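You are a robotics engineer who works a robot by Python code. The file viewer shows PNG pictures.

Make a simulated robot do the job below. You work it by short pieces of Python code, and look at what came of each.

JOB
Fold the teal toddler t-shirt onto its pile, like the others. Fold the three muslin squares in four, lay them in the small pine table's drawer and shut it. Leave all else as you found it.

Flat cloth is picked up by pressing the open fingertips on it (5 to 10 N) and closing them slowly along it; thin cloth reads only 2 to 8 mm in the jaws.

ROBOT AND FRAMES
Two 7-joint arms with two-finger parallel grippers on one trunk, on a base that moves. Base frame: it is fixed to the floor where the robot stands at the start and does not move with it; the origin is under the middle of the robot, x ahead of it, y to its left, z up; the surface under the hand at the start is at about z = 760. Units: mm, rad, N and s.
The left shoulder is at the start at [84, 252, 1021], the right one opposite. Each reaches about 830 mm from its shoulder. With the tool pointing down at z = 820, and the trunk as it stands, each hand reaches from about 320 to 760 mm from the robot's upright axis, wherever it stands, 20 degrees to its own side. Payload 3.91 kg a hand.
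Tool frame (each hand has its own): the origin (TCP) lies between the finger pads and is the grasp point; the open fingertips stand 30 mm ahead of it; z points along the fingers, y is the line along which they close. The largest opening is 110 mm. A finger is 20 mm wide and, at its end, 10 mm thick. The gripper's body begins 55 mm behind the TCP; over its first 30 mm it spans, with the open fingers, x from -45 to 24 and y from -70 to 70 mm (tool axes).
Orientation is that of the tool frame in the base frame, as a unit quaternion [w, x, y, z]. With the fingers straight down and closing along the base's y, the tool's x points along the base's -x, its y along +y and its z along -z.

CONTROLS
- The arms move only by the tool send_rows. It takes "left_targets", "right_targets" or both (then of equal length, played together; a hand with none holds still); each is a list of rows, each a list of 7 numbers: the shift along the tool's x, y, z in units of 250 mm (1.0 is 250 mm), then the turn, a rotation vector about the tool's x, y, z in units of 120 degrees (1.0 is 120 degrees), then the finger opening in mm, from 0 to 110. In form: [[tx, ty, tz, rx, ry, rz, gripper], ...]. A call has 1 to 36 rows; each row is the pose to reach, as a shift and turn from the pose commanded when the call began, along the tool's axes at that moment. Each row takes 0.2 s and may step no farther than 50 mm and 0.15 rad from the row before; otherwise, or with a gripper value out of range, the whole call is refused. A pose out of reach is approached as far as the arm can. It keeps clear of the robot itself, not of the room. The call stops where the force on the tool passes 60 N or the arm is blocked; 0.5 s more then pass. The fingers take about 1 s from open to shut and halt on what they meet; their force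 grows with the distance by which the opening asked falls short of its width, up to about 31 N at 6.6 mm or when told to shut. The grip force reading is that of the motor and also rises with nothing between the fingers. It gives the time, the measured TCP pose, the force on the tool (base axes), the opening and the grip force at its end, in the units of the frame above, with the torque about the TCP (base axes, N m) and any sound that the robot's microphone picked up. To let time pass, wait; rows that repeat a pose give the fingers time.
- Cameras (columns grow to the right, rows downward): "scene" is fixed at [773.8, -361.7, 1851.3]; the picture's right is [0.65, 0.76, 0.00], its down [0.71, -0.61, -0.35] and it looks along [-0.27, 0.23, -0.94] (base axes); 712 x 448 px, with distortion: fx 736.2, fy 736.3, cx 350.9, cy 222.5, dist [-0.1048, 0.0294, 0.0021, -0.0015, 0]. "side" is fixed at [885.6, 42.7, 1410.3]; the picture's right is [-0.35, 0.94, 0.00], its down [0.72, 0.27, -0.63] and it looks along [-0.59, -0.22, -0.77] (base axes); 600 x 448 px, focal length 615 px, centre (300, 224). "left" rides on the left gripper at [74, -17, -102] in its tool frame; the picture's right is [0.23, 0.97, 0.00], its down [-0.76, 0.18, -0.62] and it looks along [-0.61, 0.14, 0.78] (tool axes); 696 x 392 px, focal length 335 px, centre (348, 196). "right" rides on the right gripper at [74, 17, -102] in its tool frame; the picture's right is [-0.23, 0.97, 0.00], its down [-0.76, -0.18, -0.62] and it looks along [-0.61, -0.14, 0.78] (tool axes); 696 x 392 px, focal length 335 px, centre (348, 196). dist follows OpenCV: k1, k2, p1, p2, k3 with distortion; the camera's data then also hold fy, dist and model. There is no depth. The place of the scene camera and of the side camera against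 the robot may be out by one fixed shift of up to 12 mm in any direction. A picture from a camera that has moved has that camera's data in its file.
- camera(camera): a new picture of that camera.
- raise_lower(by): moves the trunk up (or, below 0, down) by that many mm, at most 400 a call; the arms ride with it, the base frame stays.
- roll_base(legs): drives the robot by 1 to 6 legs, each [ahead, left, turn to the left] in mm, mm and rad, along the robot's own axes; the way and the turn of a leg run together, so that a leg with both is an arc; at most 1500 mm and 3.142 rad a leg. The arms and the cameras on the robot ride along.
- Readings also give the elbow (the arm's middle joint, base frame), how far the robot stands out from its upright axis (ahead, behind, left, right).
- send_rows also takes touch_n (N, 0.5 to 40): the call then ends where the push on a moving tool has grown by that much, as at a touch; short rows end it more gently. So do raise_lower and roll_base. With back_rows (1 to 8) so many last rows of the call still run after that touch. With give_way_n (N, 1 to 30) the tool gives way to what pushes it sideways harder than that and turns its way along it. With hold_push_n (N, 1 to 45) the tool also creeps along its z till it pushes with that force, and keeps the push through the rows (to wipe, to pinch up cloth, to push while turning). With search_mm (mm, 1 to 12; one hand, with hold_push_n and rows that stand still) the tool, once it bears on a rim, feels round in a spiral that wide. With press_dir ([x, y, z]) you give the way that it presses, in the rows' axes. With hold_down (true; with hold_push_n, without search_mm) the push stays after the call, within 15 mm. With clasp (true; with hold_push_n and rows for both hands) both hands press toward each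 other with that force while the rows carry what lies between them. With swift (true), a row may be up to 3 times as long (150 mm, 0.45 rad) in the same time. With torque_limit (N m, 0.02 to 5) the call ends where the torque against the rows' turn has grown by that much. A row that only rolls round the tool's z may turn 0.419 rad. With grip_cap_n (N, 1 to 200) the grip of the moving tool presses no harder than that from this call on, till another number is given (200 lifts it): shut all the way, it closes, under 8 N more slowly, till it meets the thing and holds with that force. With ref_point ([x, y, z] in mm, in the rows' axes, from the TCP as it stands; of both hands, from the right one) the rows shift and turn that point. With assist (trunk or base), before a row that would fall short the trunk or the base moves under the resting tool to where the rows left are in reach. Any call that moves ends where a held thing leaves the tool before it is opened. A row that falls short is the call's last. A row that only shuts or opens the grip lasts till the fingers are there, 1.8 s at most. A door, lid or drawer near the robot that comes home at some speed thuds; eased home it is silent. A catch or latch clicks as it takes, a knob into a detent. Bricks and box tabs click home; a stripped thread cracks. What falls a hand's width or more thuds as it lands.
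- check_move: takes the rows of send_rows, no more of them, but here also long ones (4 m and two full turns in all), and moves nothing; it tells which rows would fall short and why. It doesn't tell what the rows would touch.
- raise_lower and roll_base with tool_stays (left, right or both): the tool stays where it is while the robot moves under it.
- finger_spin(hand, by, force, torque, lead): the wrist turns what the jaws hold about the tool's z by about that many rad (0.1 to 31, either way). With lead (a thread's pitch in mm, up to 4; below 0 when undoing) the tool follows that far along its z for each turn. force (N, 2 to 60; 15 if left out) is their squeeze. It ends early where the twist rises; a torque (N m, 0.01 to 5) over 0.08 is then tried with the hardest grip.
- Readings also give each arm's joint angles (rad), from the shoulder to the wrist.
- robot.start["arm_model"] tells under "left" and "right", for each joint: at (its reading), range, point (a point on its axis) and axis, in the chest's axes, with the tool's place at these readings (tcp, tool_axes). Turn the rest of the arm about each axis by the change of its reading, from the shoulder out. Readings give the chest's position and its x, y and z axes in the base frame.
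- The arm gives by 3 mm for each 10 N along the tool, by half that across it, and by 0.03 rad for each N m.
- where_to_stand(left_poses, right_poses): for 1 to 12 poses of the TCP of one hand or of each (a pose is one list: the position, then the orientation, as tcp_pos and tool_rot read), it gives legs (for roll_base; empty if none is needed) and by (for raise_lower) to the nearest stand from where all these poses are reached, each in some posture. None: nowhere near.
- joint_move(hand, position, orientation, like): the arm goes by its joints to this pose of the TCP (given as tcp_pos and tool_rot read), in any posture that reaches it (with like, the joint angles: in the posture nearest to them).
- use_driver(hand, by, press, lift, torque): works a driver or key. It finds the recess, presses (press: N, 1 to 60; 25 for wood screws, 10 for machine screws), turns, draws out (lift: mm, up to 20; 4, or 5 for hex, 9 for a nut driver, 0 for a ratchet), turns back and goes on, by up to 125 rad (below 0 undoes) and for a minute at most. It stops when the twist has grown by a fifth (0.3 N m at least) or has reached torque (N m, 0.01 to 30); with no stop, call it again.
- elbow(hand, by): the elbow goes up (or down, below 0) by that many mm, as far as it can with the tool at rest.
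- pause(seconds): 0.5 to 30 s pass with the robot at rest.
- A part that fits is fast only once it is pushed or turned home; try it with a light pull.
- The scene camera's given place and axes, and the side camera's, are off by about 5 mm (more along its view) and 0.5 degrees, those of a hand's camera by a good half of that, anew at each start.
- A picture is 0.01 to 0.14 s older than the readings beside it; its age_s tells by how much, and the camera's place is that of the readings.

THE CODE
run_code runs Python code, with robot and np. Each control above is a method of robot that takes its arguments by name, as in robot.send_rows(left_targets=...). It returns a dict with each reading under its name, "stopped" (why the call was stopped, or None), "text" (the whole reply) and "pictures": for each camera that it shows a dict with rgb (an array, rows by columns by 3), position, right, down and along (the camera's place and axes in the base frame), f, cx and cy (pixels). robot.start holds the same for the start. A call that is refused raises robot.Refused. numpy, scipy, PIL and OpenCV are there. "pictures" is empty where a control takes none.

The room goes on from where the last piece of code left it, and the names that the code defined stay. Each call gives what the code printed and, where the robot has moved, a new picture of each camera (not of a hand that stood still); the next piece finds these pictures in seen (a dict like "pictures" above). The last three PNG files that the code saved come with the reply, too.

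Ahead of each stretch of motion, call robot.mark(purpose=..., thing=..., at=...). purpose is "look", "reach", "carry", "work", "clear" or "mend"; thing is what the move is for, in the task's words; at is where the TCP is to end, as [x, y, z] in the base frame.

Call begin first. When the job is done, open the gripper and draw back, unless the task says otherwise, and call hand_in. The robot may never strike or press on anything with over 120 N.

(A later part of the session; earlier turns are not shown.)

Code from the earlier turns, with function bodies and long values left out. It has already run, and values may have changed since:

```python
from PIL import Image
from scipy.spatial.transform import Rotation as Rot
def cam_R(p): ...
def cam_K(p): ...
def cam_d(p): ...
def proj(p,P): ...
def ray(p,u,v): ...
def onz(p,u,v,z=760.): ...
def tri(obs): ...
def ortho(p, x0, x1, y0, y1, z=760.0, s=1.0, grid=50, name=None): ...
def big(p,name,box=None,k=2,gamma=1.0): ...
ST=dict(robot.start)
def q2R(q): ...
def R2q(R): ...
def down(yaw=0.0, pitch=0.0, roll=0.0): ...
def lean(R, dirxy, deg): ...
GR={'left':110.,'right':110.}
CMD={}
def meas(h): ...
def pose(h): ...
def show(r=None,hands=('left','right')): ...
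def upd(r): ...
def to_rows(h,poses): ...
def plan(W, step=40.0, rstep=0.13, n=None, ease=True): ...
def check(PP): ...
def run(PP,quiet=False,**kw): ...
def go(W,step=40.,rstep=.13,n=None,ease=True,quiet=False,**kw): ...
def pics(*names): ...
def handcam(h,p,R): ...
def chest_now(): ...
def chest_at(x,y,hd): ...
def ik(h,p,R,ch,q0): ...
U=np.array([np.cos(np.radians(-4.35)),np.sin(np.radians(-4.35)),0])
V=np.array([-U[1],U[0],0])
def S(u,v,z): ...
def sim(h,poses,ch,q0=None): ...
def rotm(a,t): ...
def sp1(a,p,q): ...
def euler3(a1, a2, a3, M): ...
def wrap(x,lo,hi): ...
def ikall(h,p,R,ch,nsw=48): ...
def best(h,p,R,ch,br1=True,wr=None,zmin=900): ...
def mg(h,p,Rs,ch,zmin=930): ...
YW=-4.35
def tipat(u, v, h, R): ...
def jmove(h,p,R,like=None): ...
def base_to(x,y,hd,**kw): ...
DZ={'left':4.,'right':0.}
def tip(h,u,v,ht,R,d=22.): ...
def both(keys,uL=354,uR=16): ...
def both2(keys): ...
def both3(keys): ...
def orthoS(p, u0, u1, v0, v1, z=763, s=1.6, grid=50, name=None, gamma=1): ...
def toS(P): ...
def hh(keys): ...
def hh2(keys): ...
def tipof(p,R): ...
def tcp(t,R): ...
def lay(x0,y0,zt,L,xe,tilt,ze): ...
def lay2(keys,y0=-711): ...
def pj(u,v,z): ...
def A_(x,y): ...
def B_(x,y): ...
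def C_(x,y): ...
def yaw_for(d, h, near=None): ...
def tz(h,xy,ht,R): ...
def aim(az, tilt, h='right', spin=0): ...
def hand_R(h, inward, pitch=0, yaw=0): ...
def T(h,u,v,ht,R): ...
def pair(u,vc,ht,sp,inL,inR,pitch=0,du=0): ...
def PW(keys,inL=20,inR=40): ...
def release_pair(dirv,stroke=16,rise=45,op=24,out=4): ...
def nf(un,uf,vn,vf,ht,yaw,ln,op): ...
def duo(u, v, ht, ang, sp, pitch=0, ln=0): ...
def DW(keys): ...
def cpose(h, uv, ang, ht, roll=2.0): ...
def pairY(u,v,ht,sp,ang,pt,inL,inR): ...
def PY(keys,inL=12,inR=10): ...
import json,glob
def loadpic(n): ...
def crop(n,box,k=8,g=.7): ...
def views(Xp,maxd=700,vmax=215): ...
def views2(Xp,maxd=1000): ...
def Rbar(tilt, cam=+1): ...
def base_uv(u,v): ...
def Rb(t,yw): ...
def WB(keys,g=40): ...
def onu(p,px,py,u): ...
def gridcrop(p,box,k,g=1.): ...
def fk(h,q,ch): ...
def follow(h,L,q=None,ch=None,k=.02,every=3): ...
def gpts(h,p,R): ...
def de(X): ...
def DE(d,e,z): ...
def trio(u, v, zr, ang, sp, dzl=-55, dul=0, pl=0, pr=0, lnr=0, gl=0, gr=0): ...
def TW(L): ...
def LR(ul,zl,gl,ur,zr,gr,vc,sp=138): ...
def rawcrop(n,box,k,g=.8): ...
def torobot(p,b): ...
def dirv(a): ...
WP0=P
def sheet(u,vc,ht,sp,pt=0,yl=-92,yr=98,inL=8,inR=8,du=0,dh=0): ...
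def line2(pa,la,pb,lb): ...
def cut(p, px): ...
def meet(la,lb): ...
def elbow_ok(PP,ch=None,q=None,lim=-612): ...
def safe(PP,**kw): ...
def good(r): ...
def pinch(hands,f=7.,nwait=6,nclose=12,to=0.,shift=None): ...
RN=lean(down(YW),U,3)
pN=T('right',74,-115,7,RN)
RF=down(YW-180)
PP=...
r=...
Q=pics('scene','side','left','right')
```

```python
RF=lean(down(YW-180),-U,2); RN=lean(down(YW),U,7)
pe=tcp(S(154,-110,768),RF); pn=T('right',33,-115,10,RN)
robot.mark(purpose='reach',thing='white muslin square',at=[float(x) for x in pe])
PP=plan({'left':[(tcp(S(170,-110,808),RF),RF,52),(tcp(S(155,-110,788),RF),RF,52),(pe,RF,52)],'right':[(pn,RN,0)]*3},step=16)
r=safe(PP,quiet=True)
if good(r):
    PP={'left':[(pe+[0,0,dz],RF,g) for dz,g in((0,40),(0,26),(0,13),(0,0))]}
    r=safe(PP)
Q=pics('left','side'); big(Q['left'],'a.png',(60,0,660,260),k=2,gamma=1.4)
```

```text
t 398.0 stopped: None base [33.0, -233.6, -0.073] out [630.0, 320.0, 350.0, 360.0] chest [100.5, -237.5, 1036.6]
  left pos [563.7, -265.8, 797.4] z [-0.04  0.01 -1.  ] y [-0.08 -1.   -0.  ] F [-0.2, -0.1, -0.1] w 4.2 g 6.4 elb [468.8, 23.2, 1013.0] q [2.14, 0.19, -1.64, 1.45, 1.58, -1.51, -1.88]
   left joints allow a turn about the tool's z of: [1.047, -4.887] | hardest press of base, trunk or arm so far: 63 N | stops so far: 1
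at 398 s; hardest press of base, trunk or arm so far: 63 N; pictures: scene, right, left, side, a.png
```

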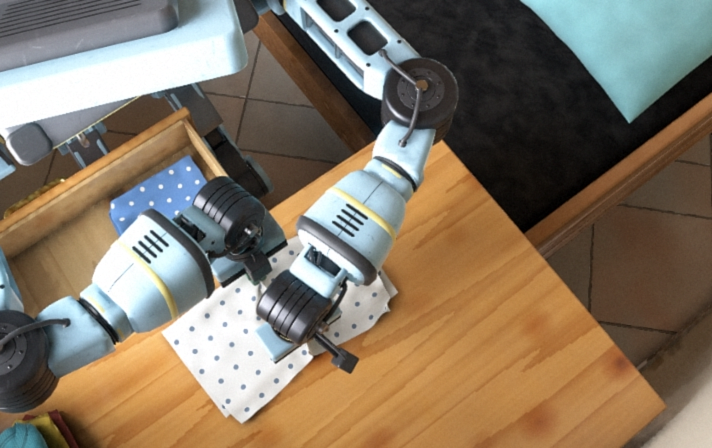

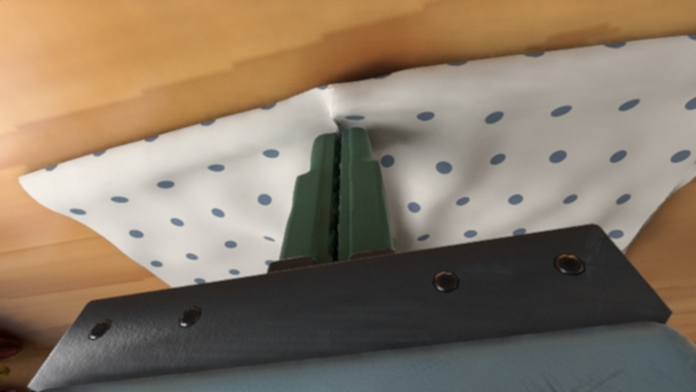

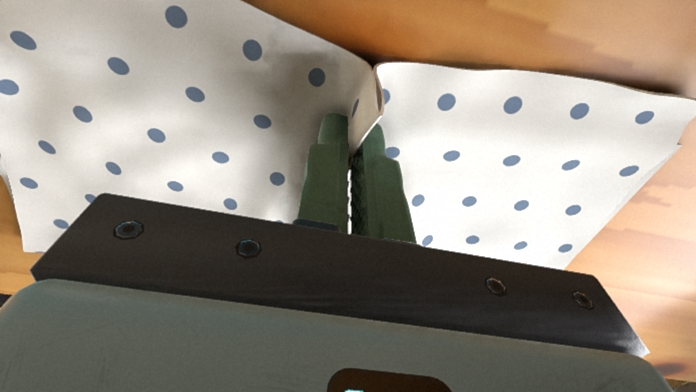

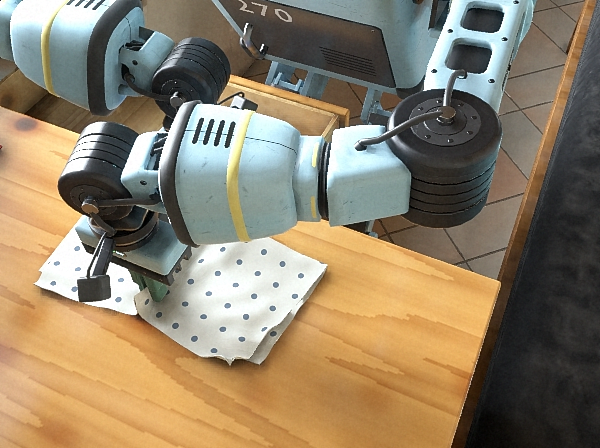

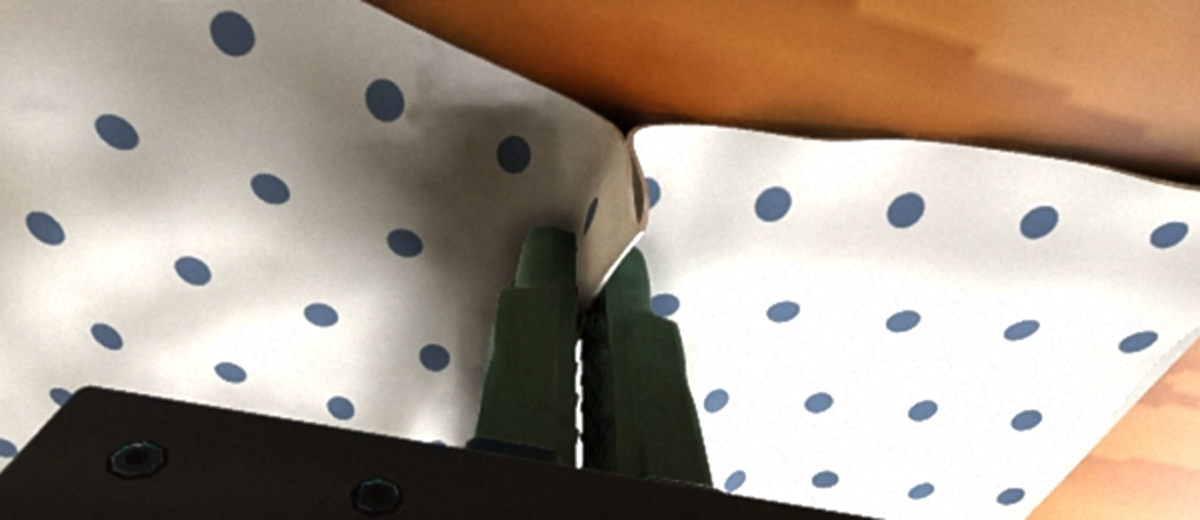

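```python
def trio(u,v,zr,ang,sp,dzl=-55,dul=0,pl=0,pr=0,lnr=0,gl=0,gr=0,lnl=0):
    Y=Rot.from_euler('z',ang,degrees=True); d=Y.apply(U); n=Y.apply(-V); c=S(u,v,zr)
    RF=lean(Y*lean(down(YW-180),-U,lnl),n,pl); RN=lean(Y*lean(down(YW),U,lnr),n,pr)
    return (tcp(c+d*sp/2+n*dul+[0,0,DZ['left']+dzl],RF),RF,gl),(tcp(c-d*sp/2,RN),RN,gr)
tl=toS(tipof(*meas('left'))); tr=toS(tipof(*meas('right'))); c=(tl+tr)/2; print(tl,tr,np.linalg.norm((tl-tr)[:2]))
robot.mark(purpose='work',thing='white muslin square',at=[float(x) for x in S(33,-115,880)])
PP=plan(TW([trio(c[0],c[1],795,2,122,dzl=-22,lnr=7,lnl=2),trio(c[0],c[1],850,2,123,dzl=-25,lnr=6,lnl=3)]),step=18)
r=safe(PP)
Q=pics('left','side'); big(Q['side'],'a.png',(0,200,350,380),k=4,gamma=1.)
```

```text
[ 154.3918922  -109.68460074  767.41998444] [  32.4176632  -115.0614924   766.39695563] 122.09268407071266
t 399.7 stopped: None base [33.0, -233.6, -0.073] out [640.0, 320.0, 340.0, 360.0] chest [100.8, -237.3, 1035.7]
  left pos [564.8, -265.9, 858.3] z [-0.05  0.   -1.  ] y [-0.04 -1.   -0.  ] F [-0.5, 0.0, -0.6] w 4.2 g 6.0 elb [469.0, 24.0, 1044.9] q [2.24, 0.2, -1.59, 1.44, 1.68, -1.59, -1.86]
  right pos [436.8, -260.9, 876.1] z [ 0.11 -0.01 -0.99] y [ 0.04  1.   -0.01] F [0.9, -0.2, 0.0] w 1.6 g 31.0 elb [416.9, -566.0, 1088.8] q [2.38, 0.25, -1.64, 2.0, 1.64, -1.5, 1.72]
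   left joints allow a turn about the tool's z of: [1.047, -4.887] | right joints allow a turn about the tool's z of: [1.222, -4.712] | hardest press of base, trunk or arm so far: 63 N | stops so far: 1
at 400 s; hardest press of base, trunk or arm so far: 63 N; pictures: scene, right, left, side, a.png
```

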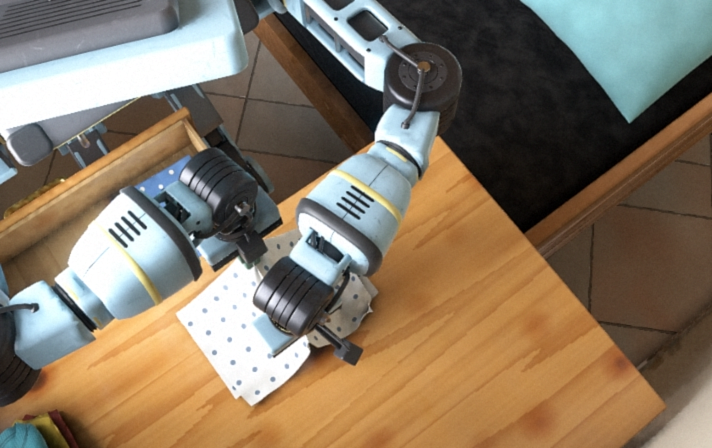

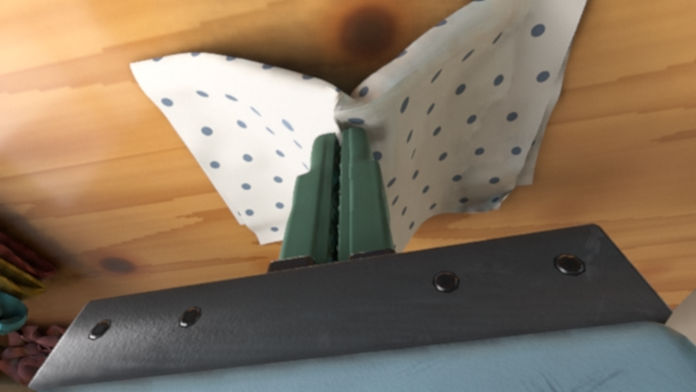

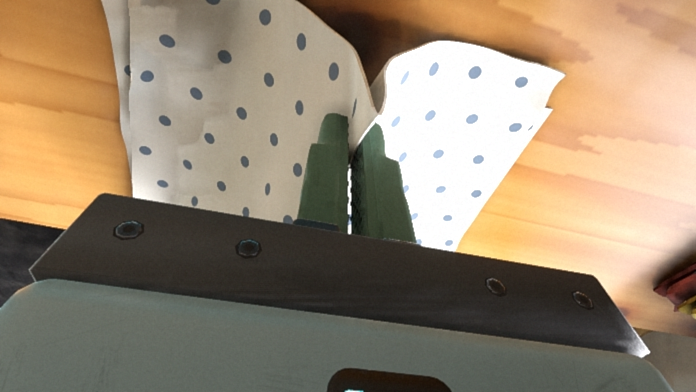

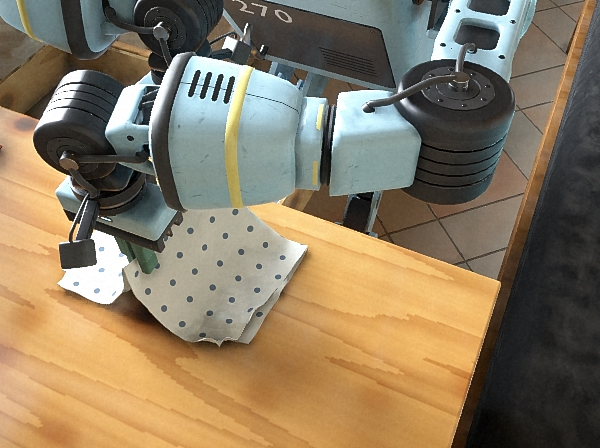

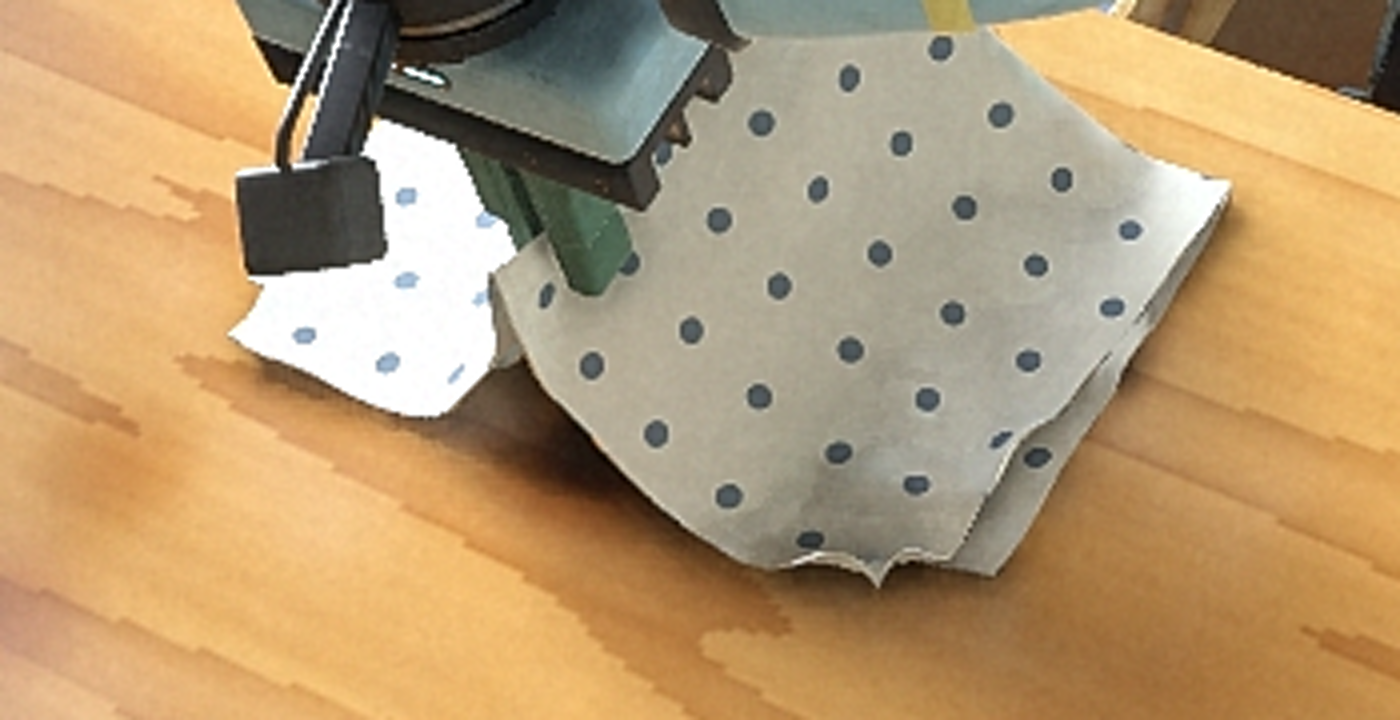

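```python
def laykeys(vc,sp,dzl,z0=812,ue=-250):
    return [trio(-80,vc,955,90,sp,dzl=dzl,lnr=4,lnl=3),trio(-90,vc,z0,90,sp,dzl=dzl,lnr=4,lnl=3),trio(-170,vc,730,90,sp,dzl=dzl,lnr=4,lnl=3),trio(ue,vc,660,90,sp,dzl=0,lnr=4,lnl=3)]
def natural(h,p,R,ch):
    L=[o for o in ikall(h,p,R,ch,48) if o[1][1]<1.5 and o[1][2]<0 and o[1][5]<0]
    if not L: return None
    o=min(L,key=lambda o:abs(o[1][2]+1.6)+5*max(0,.25-o[0])); return round(float(o[0]),2),round(float(o[1][1]),2),toS(o[2]).round().astype(int).tolist()
for bu,bv,hd in[(-600,-200,0),(-620,-180,0),(-600,-150,-10),(-590,-100,-20),(-580,-60,-28),(-620,-220,8)]:
    ch=chest_at(*base_uv(bu,bv),YW+hd); print(bu,bv,hd)
    for k in laykeys(-355,124,-25): print('   L',natural('left',k[0][0],k[0][1],ch),' R',natural('right',k[1][0],k[1][1],ch))
```

```text
-600 -200 0
   L (0.34, -0.07, [-199, 1, 1119])  R (0.28, 0.78, [-271, -664, 1102])
   L (0.37, -0.03, [-184, 12, 1016])  R (0.53, 0.85, [-274, -680, 1041])
   L (0.41, 0.01, [-192, 26, 945])  R (0.35, 0.96, [-304, -707, 991])
   L (0.41, 0.0, [-211, 25, 889])  R (0.16, 1.03, [-337, -721, 943])
-620 -180 0
   L (0.23, -0.17, [-225, -12, 1113])  R (0.26, 0.78, [-290, -645, 1098])
   L (0.28, -0.12, [-209, 3, 1014])  R (0.52, 0.86, [-295, -662, 1037])
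   L (0.34, -0.06, [-215, 23, 945])  R (0.42, 0.99, [-331, -692, 989])
   L (0.35, -0.05, [-233, 27, 891])  R (0.23, 1.07, [-369, -709, 945])
-600 -150 -10
   L (0.39, 0.05, [-159, 14, 1117])  R (0.29, 0.6, [-314, -622, 1108])
   L (0.48, 0.08, [-145, 22, 1014])  R (0.53, 0.67, [-318, -640, 1042])
   L (0.49, 0.08, [-154, 26, 944])  R (0.52, 0.82, [-357, -674, 991])
   L (0.45, 0.05, [-174, 18, 889])  R (0.31, 0.93, [-401, -694, 943])
-590 -100 -20
   L (0.39, 0.17, [-114, 23, 1116])  R (0.29, 0.42, [-349, -570, 1112])
   L (0.49, 0.19, [-100, 27, 1013])  R (0.52, 0.49, [-353, -593, 1044])
   L (0.51, 0.16, [-112, 21, 943])  R (0.61, 0.68, [-401, -633, 991])
   L (0.46, 0.09, [-136, 5, 889])  R (0.45, 0.83, [-454, -655, 942])
-580 -60 -28
   L (0.38, 0.26, [-80, 25, 1114])  R (0.29, 0.26, [-370, -519, 1115])
   L (0.49, 0.28, [-67, 26, 1011])  R (0.52, 0.34, [-377, -545, 1044])
   L (0.5, 0.23, [-82, 14, 942])  R (0.6, 0.55, [-431, -592, 991])
   L (0.46, 0.13, [-110, -7, 889])  R (0.59, 0.72, [-490, -616, 942])
-620 -220 8
   L (0.13, -0.27, [-258, -33, 1112])  R (0.25, 0.92, [-256, -672, 1092])
   L (0.19, -0.22, [-242, -13, 1015])  R (0.51, 1.0, [-262, -689, 1036])
   L (0.28, -0.12, [-248, 17, 946])  R (0.3, 1.1, [-291, -713, 990])
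   L (0.32, -0.09, [-265, 27, 891])  R (0.12, 1.15, [-320, -726, 946])
at 400 s; hardest press of base, trunk or arm so far: 63 N; pictures: none, as the robot has not moved
```

```python
def before(tr_,b1):
    # poses (left,right) wanted after the base is at b1=(u,v,heading deg rel. table) -> poses to take now
    bx,by,bh=ST['robot x, y, heading']; x1,y1=base_uv(b1[0],b1[1]); M=Rot.from_euler('z',bh-np.radians(YW+b1[2]))
    return tuple((M.apply(p-[x1,y1,0])+[bx,by,0],M*R,g) for p,R,g in tr_)
B1=(-575,-40,-32)
kend=before(trio(-92,-357,958,90,124,dzl=-25,lnr=4,lnl=3),B1); print(toS(kend[0][0]),toS(kend[1][0]))
robot.mark(purpose='work',thing='white muslin square',at=[float(x) for x in kend[1][0]])
PP=plan(TW([trio(95,-113,915,4,124,dzl=-25,lnr=5,lnl=3),trio(112,-115,952,30,124,dzl=-25,lnr=4,lnl=3),trio(158,-120,958,78,124,dzl=-25,lnr=4,lnl=3),kend]),step=22,rstep=.125)
print(len(PP['left'])); r=safe(PP)
if good(r) and r['left_width']>2.5 and r['right_width']>1:
    robot.mark(purpose='carry',thing='white muslin square',at=[float(x) for x in S(-92,-419,988)])
    base_to(*base_uv(B1[0],B1[1]),YW+B1[2]); print(toS(tipof(*meas('left'))),toS(tipof(*meas('right'))),toS(np.array(ST['right_elbow'])))
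```

```text
[167.646741   -75.35005398 966.95888604] [ 235.61374315 -183.41609953  987.92692151]
23
t 404.7 stopped: None base [33.0, -233.5, -0.073] out [680.0, 320.0, 380.0, 360.0] chest [100.6, -237.1, 1036.4]
  left pos [579.0, -232.3, 966.3] z [ 0.02 -0.04 -1.  ] y [0.88 0.47 0.  ] F [0.7, -1.7, -0.5] w 4.2 g 6.5 elb [451.9, 56.9, 1123.9] q [2.48, 0.3, -1.61, 1.47, 1.86, -1.6, 0.17]
  right pos [637.9, -344.6, 984.5] z [-0.04  0.05 -1.  ] y [-0.88 -0.47  0.01] F [-0.3, 1.4, -0.1] w 1.6 g 31.0 elb [421.0, -550.1, 1089.9] q [2.35, 0.2, -1.4, 1.06, 1.69, -1.83, -1.23]
   left joints allow a turn about the tool's z of: [3.142, -3.142] | right joints allow a turn about the tool's z of: [2.793, -1.745] | hardest press of base, trunk or arm so far: 63 N | stops so far: 1
t 407.3 stopped: None base [-159.4, -139.9, -0.645] out [670.0, 320.0, 380.0, 360.0] chest [-104.2, -178.7, 1036.1]
  left pos [302.5, -431.2, 966.5] z [-0.   -0.05 -1.  ] y [ 1.   -0.08 -0.  ] F [-0.4, -0.9, -0.3] w 4.2 g 5.5 elb [350.0, -118.0, 1124.0] q [2.48, 0.29, -1.61, 1.47, 1.86, -1.6, 0.17]
  right pos [292.0, -557.0, 985.1] z [ 0.    0.07 -1.  ] y [-1.    0.08  0.  ] F [0.4, 0.3, 0.2] w 1.6 g 31.0 elb [-2.0, -615.0, 1090.0] q [2.35, 0.2, -1.39, 1.07, 1.69, -1.83, -1.22]
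   hardest press of base, trunk or arm so far: 63 N | stops so far: 1
[ -92.45469336 -296.08728869  936.53897821] [ -93.4669356  -418.80229212  955.16633018] [-382.10608571 -500.92533302 1090.        ]
at 408 s; hardest press of base, trunk or arm so far: 63 N; pictures: scene, right, left, side
```

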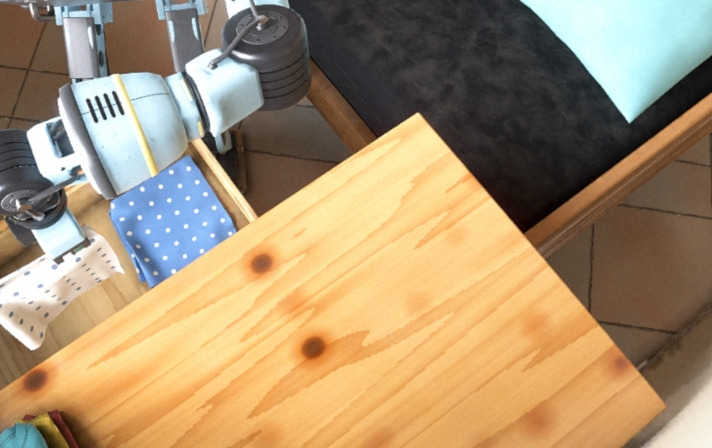

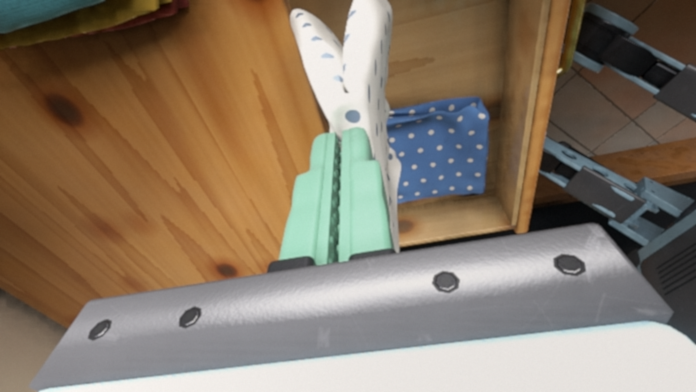

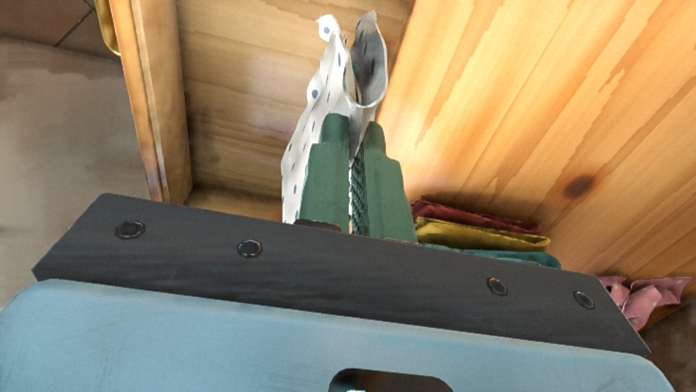

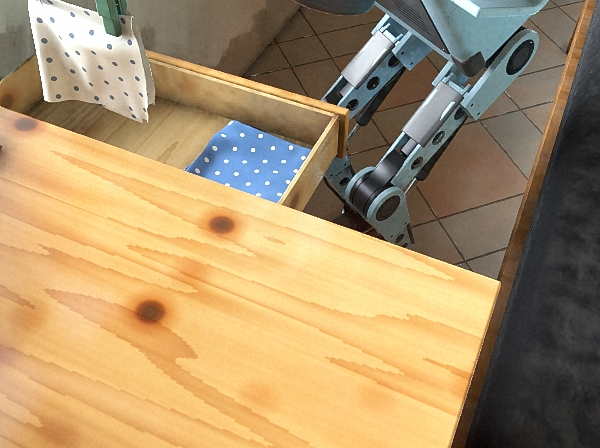

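```python
P=pics('scene','side','left','right')
Image.fromarray(np.hstack([gridcrop(P['scene'],(0,210,150,360),5,1.3),gridcrop(P['side'],(20,0,170,150),5,1.3)])).save('a.png')
Image.fromarray(np.hstack([gridcrop(P['left'],(260,0,420,180),4,1.3),gridcrop(P['right'],(270,0,430,180),4,1.3)])).save('b.png')
sc,sd=P['scene'],P['side']
for nm,a,b in[('LB',(122,273),(146,122)),('RB',(35,348),(46,101))]:
    X,e=tri([(sc,*a),(sd,*b)]); print(nm,toS(X).round(),e)
```

```text
LB [ -86. -282.  795.] [array([-0. , -0.8]), array([-0.6,  0.5])]
RB [ -60. -445.  799.] [array([0. , 0.1]), array([ 0.1, -0. ])]
at 409 s; hardest press of base, trunk or arm so far: 63 N; pictures: a.png, b.png
```

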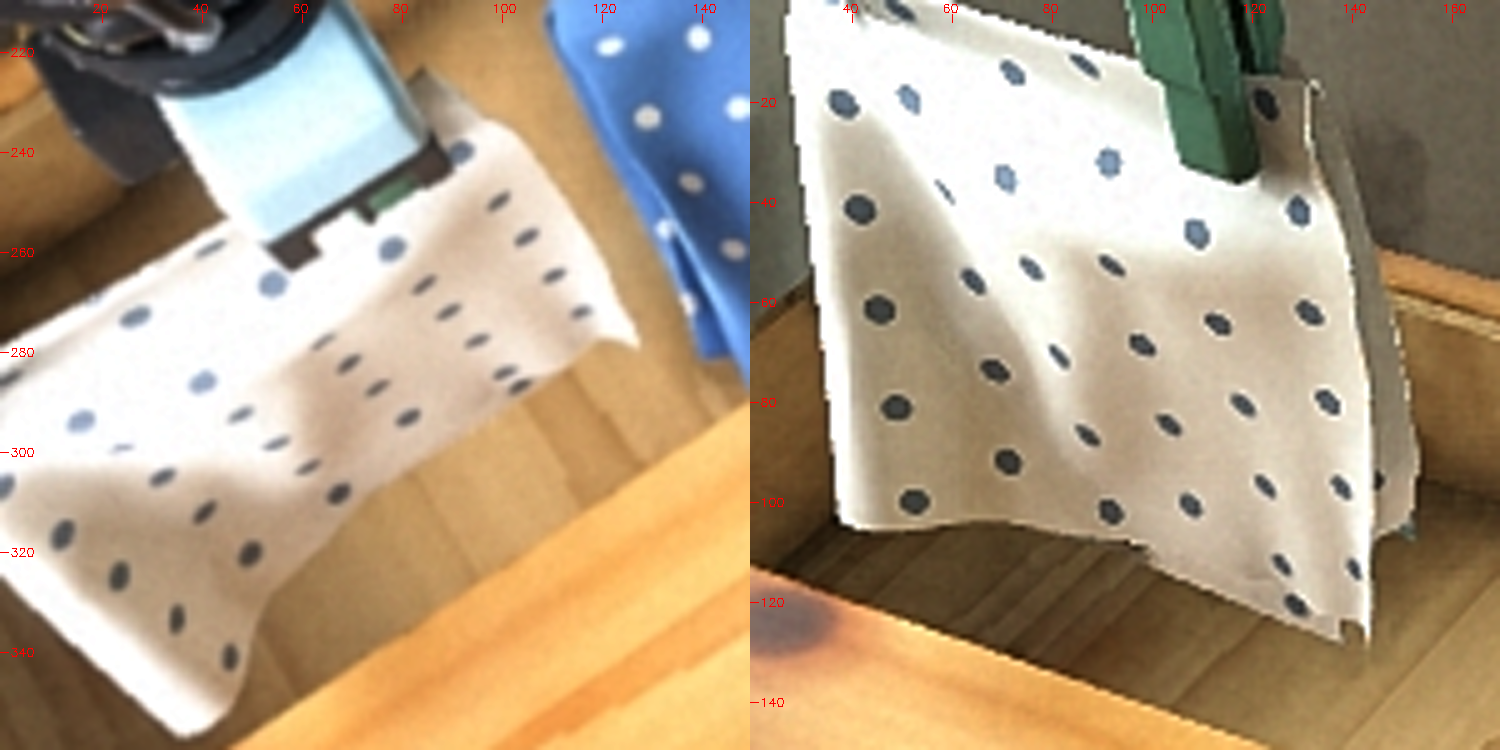

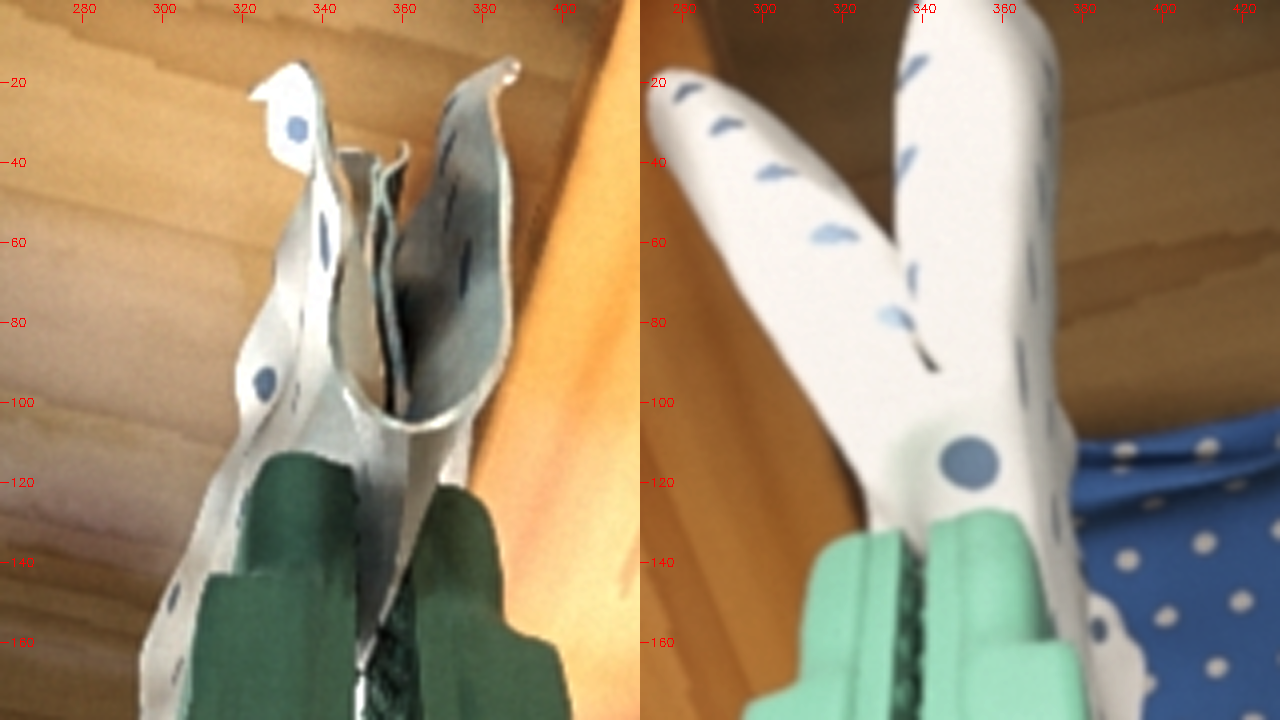

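```python
vc=-357
def tw(u,z,**k): return trio(u,vc,z,90,124,**{**dict(dzl=-24,lnr=4,lnl=3),**k})
K1=[tw(-93,900),tw(-82,850),tw(-80,815),tw(-101,792),tw(-160,738),tw(-219,682)]
robot.mark(purpose='carry',thing='white muslin square',at=[float(x) for x in K1[-1][1][0]])
PP=plan(TW(K1),step=18); o=follow('right',PP['right'],every=6); r=safe(PP)
P=pics('scene','side','left','right'); big(P['scene'],'a.png',(0,160,240,400),k=4)
```

```text
0 [2.43, 0.21, -1.58, 1.08, 1.84, -1.72, -1.24] err 0 0.00 elb [-389.0, -501.0, 1110.0]
6 [2.32, 0.21, -1.67, 1.12, 1.8, -1.55, -1.24] err 0 0.00 elb [-383.0, -506.0, 1069.0]
12 [2.22, 0.33, -1.74, 1.35, 1.71, -1.4, -1.14] err 0 0.00 elb [-408.0, -537.0, 1034.0]
18 [2.14, 0.51, -1.82, 1.65, 1.58, -1.27, -1.0] err 0 0.00 elb [-454.0, -574.0, 1009.0]
21 [2.11, 0.57, -1.86, 1.74, 1.52, -1.22, -0.95] err 0 0.00 elb [-471.0, -584.0, 997.0]
t 414.1 stopped: None base [-159.6, -139.7, -0.645] out [570.0, 320.0, 330.0, 480.0] chest [-104.2, -178.6, 1036.4]
  left pos [175.8, -420.8, 691.7] z [-0.   -0.05 -1.  ] y [ 1.   -0.08 -0.  ] F [-0.1, -2.5, -0.2] w 4.2 g 6.3 elb [337.1, -167.1, 982.0] q [2.07, 0.15, -1.9, 1.72, 1.38, -1.21, 0.62]
  right pos [165.8, -547.9, 711.6] z [ 0.    0.07 -1.  ] y [-1.    0.08  0.  ] F [0.3, 1.9, 0.2] w 1.6 g 30.6 elb [-112.0, -688.9, 948.0] q [1.91, 0.6, -1.59, 1.74, 1.39, -1.4, -0.98]
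   left joints allow a turn about the tool's z of: [3.491, -2.443] | right joints allow a turn about the tool's z of: [4.014, -1.92] | hardest press of base, trunk or arm so far: 63 N | stops so far: 1
at 414 s; hardest press of base, trunk or arm so far: 63 N; pictures: scene, right, left, side, a.png
```

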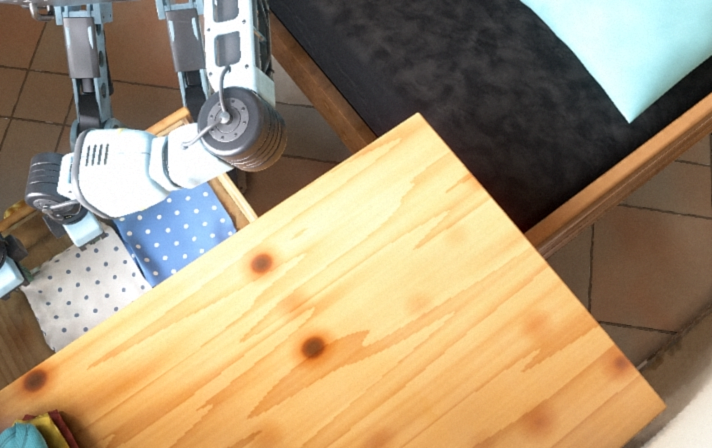

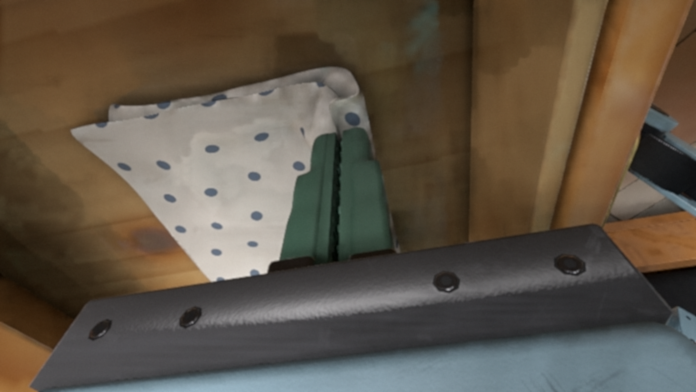

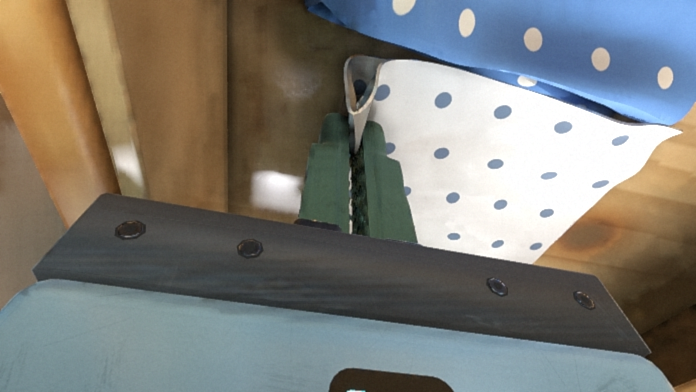

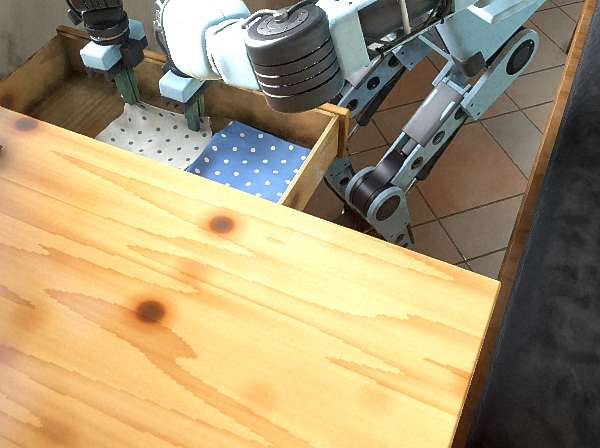

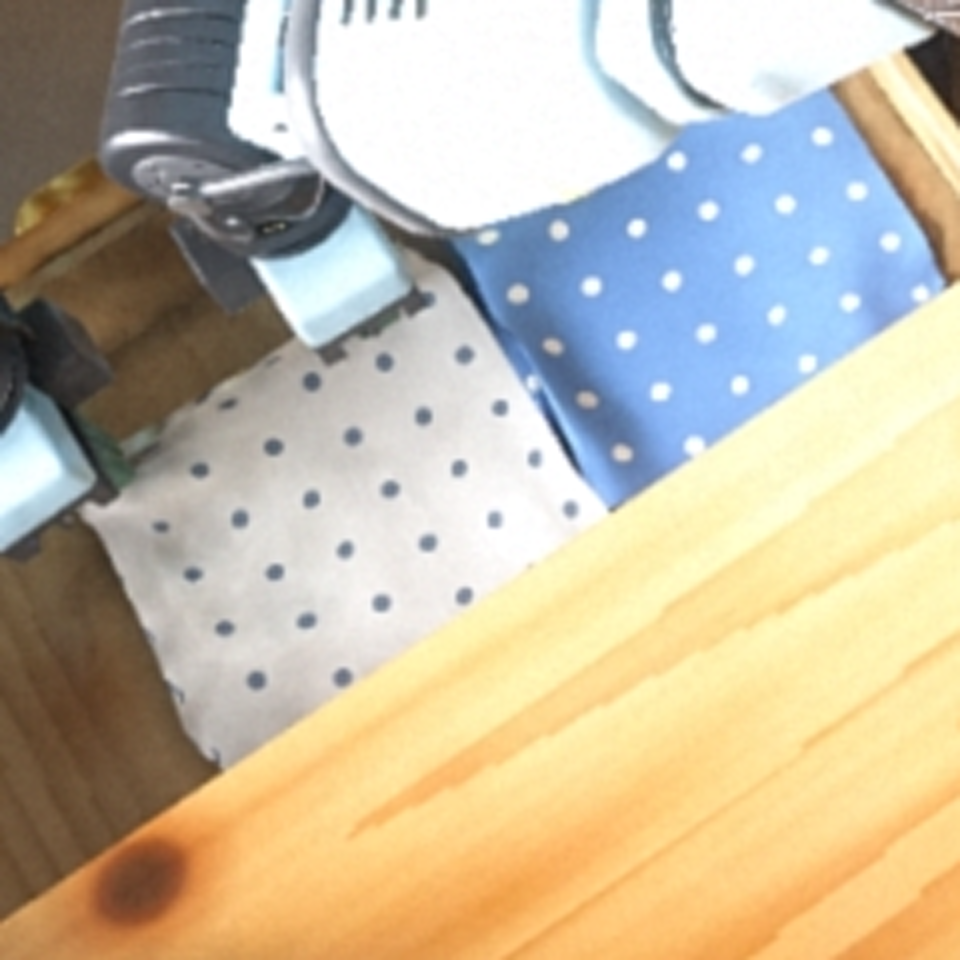

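```python
def LR2(ul,zl,gl,ur,zr,gr,vc,sp=124):
    RF=lean(down(YW-90),-V,3); RN=lean(down(YW+90),V,4)
    return (tcp(S(ul,vc+sp/2,zl+4),RF),RF,gl),(tcp(S(ur,vc-sp/2,zr),RN),RN,gr)
robot.mark(purpose='carry',thing='white muslin square',at=[float(x) for x in S(-244,vc-62,688)])
Ks=[LR2(-225,659,16,-222,680,0,vc,122),LR2(-233,660,32,-228,675,0,vc,122),LR2(-238,663,34,-235,668,0,vc),LR2(-241,671,34,-241,661,0,vc),LR2(-242,685,34,-244,658,0,vc)]
r=safe(TW(Ks),quiet=True)
robot.mark(purpose='clear',thing='white muslin square',at=[float(x) for x in S(-208,vc-62,850)])
Ks=[LR2(-242,702,34,-249,659,10,vc),LR2(-240,722,34,-253,661,18,vc),LR2(-236,744,34,-257,668,18,vc),LR2(-228,768,34,-258,684,18,vc),LR2(-218,792,34,-254,712,20,vc,128),LR2(-208,812,36,-244,750,24,vc,136),LR2(-198,826,38,-226,790,30,vc,146),LR2(-192,834,38,-208,822,34,vc,156)]
if good(r): r=safe(TW(Ks))
P=pics('scene','side','left','right')
Image.fromarray(np.hstack([orthoS(P['left'],-300,-20,-500,-200,z=654,s=2.2,grid=20),orthoS(P['right'],-300,-20,-500,-200,z=650,s=2.2,grid=20,gamma=.7)])).save('a.png')
big(WP0['right'],'b.png',(0,0,280,250),k=4,gamma=.6)
```

```text
t 417.7 stopped: None base [-159.6, -139.7, -0.645] out [590.0, 320.0, 360.0, 490.0] chest [-104.3, -178.6, 1036.5]
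  left pos [204.4, -406.8, 867.9] z [-0.   -0.05 -1.  ] y [ 1.   -0.08  0.  ] F [-0.2, -0.1, -0.5] w 37.4 g 0.1 elb [357.0, -128.9, 1077.1] q [2.34, 0.28, -1.66, 1.84, 1.69, -1.45, 0.54]
  right pos [176.2, -565.0, 852.2] z [ 0.01  0.07 -1.  ] y [-1.    0.08 -0.  ] F [0.4, -0.3, 0.4] w 33.5 g 0.1 elb [-108.9, -696.9, 1016.9] q [2.13, 0.61, -1.47, 1.75, 1.61, -1.61, -0.99]
   left joints allow a turn about the tool's z of: [3.491, -2.443] | right joints allow a turn about the tool's z of: [4.014, -1.92] | hardest press of base, trunk or arm so far: 63 N | stops so far: 1
at 418 s; hardest press of base, trunk or arm so far: 63 N; pictures: scene, right, left, side, a.png, b.png
```

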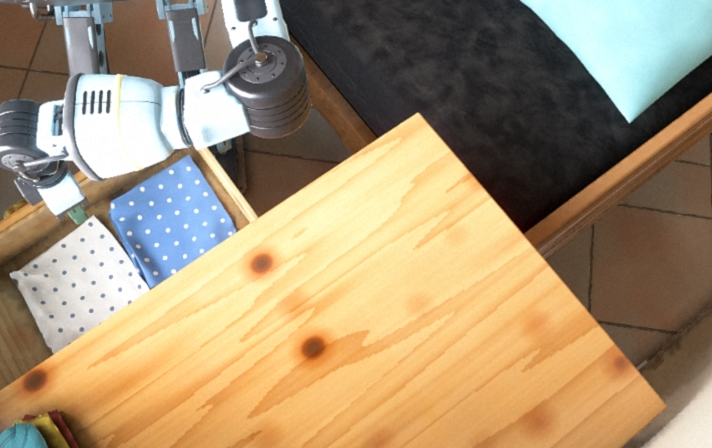

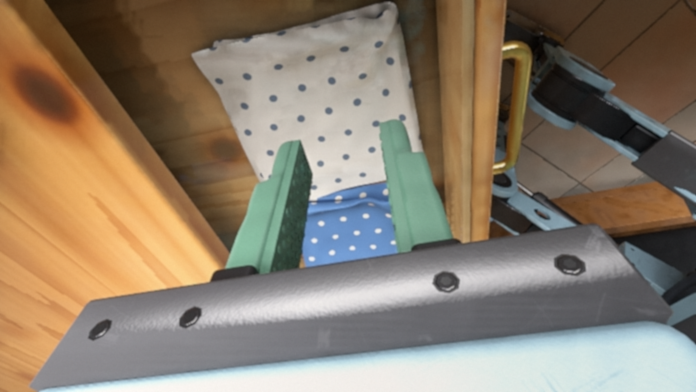

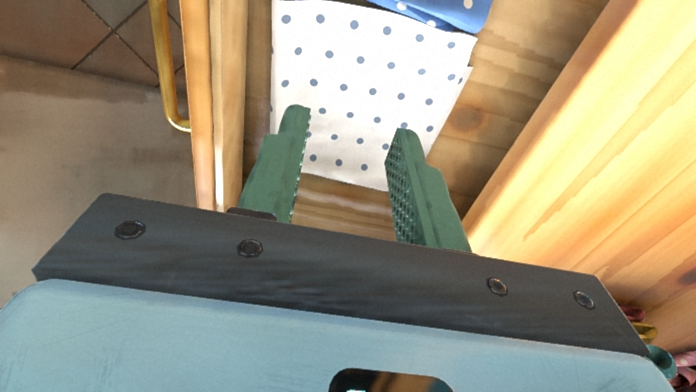

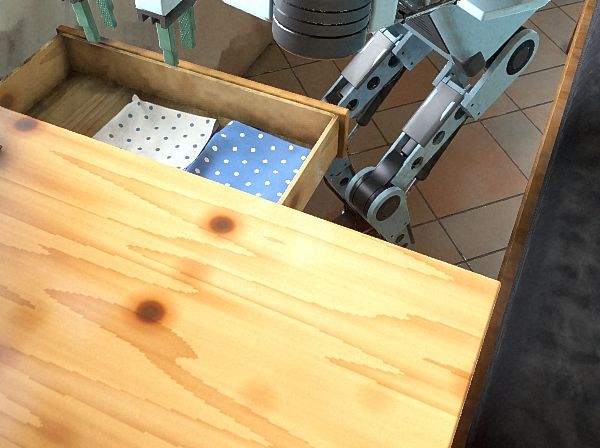

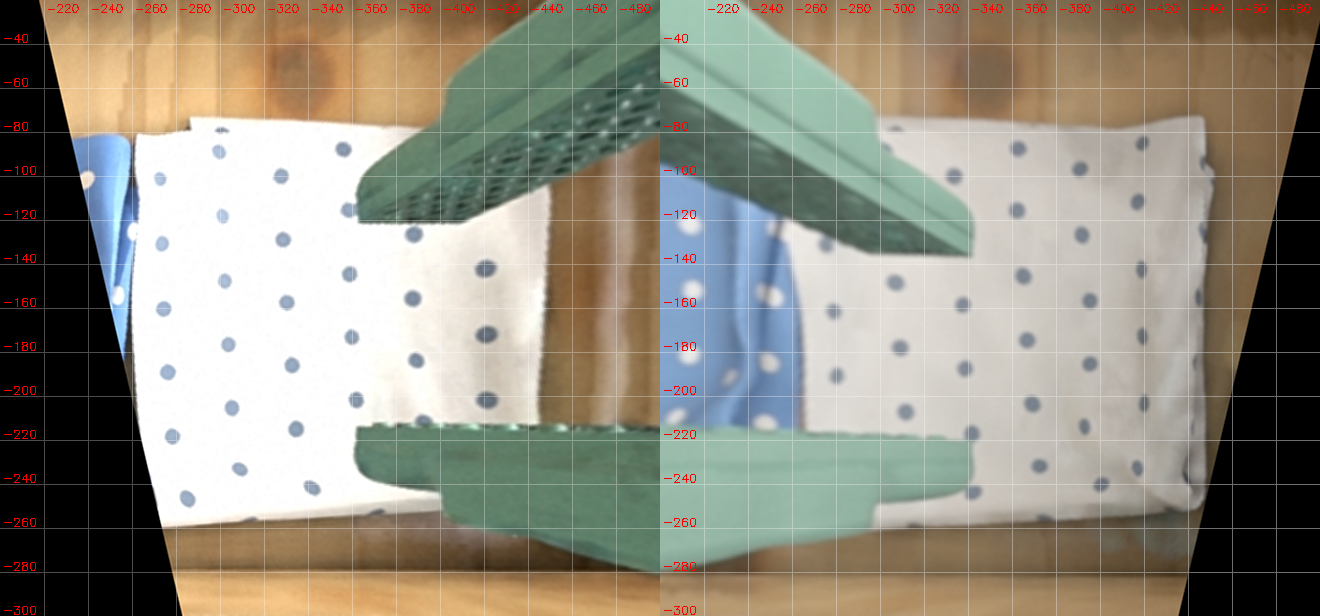

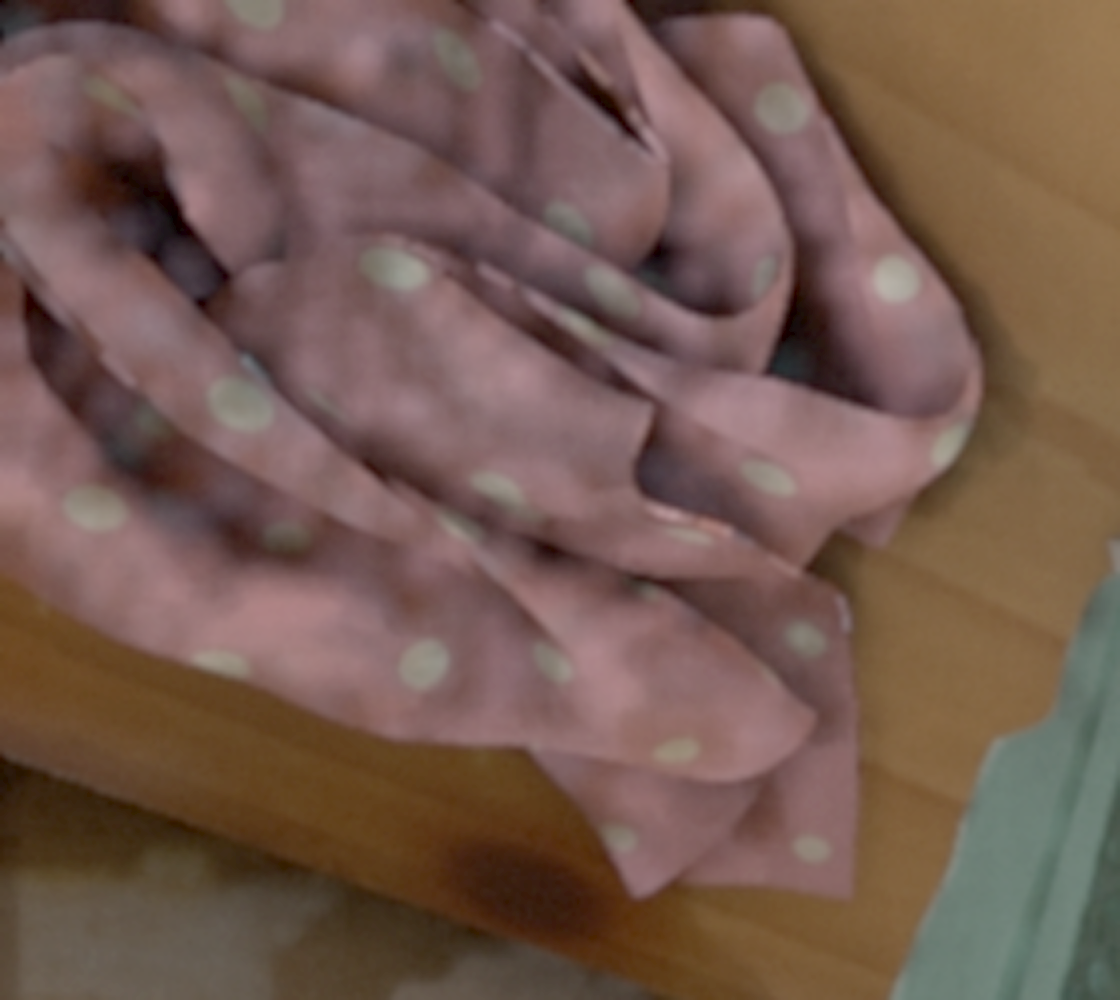

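```python
fs=sorted(glob.glob('pics/*_right.json')+glob.glob('pics/*_left.json'))
LL=views2(np.array([785,-795,780.]),900); print([(l[0],l[1],l[2]) for l in LL])
ims=[orthoS(p_,270,530,-750,-490,z=z,s=2.6,grid=20,gamma=.6) for p_,z in((WP0['right'],762),(loadpic('006_right'),762),(loadpic('177_right'),762),(loadpic('158_right'),762))]
Image.fromarray(np.vstack([np.hstack(ims[:2]),np.hstack(ims[2:])])).save('a.png')
Image.fromarray(np.hstack([gridcrop(loadpic('006_right'),(250,170,380,265),6,.6),gridcrop(loadpic('177_right'),(190,210,310,305),6,.6)])).save('b.png')
print(toS(WP0['right']['position']))
```

```text
[(291, '449_right', [101.0, 118.0]), (519, '177_right', [287.0, 299.0]), (630, '159_left', [474.0, 316.0]), (681, '006_right', [318.0, 226.0]), (722, '546_left', [608.0, 317.0]), (857, '383_left', [582.0, 316.0])]
[ 240.47644411 -529.78626807  992.9       ]
at 418 s; hardest press of base, trunk or arm so far: 63 N; pictures: a.png, b.png
```

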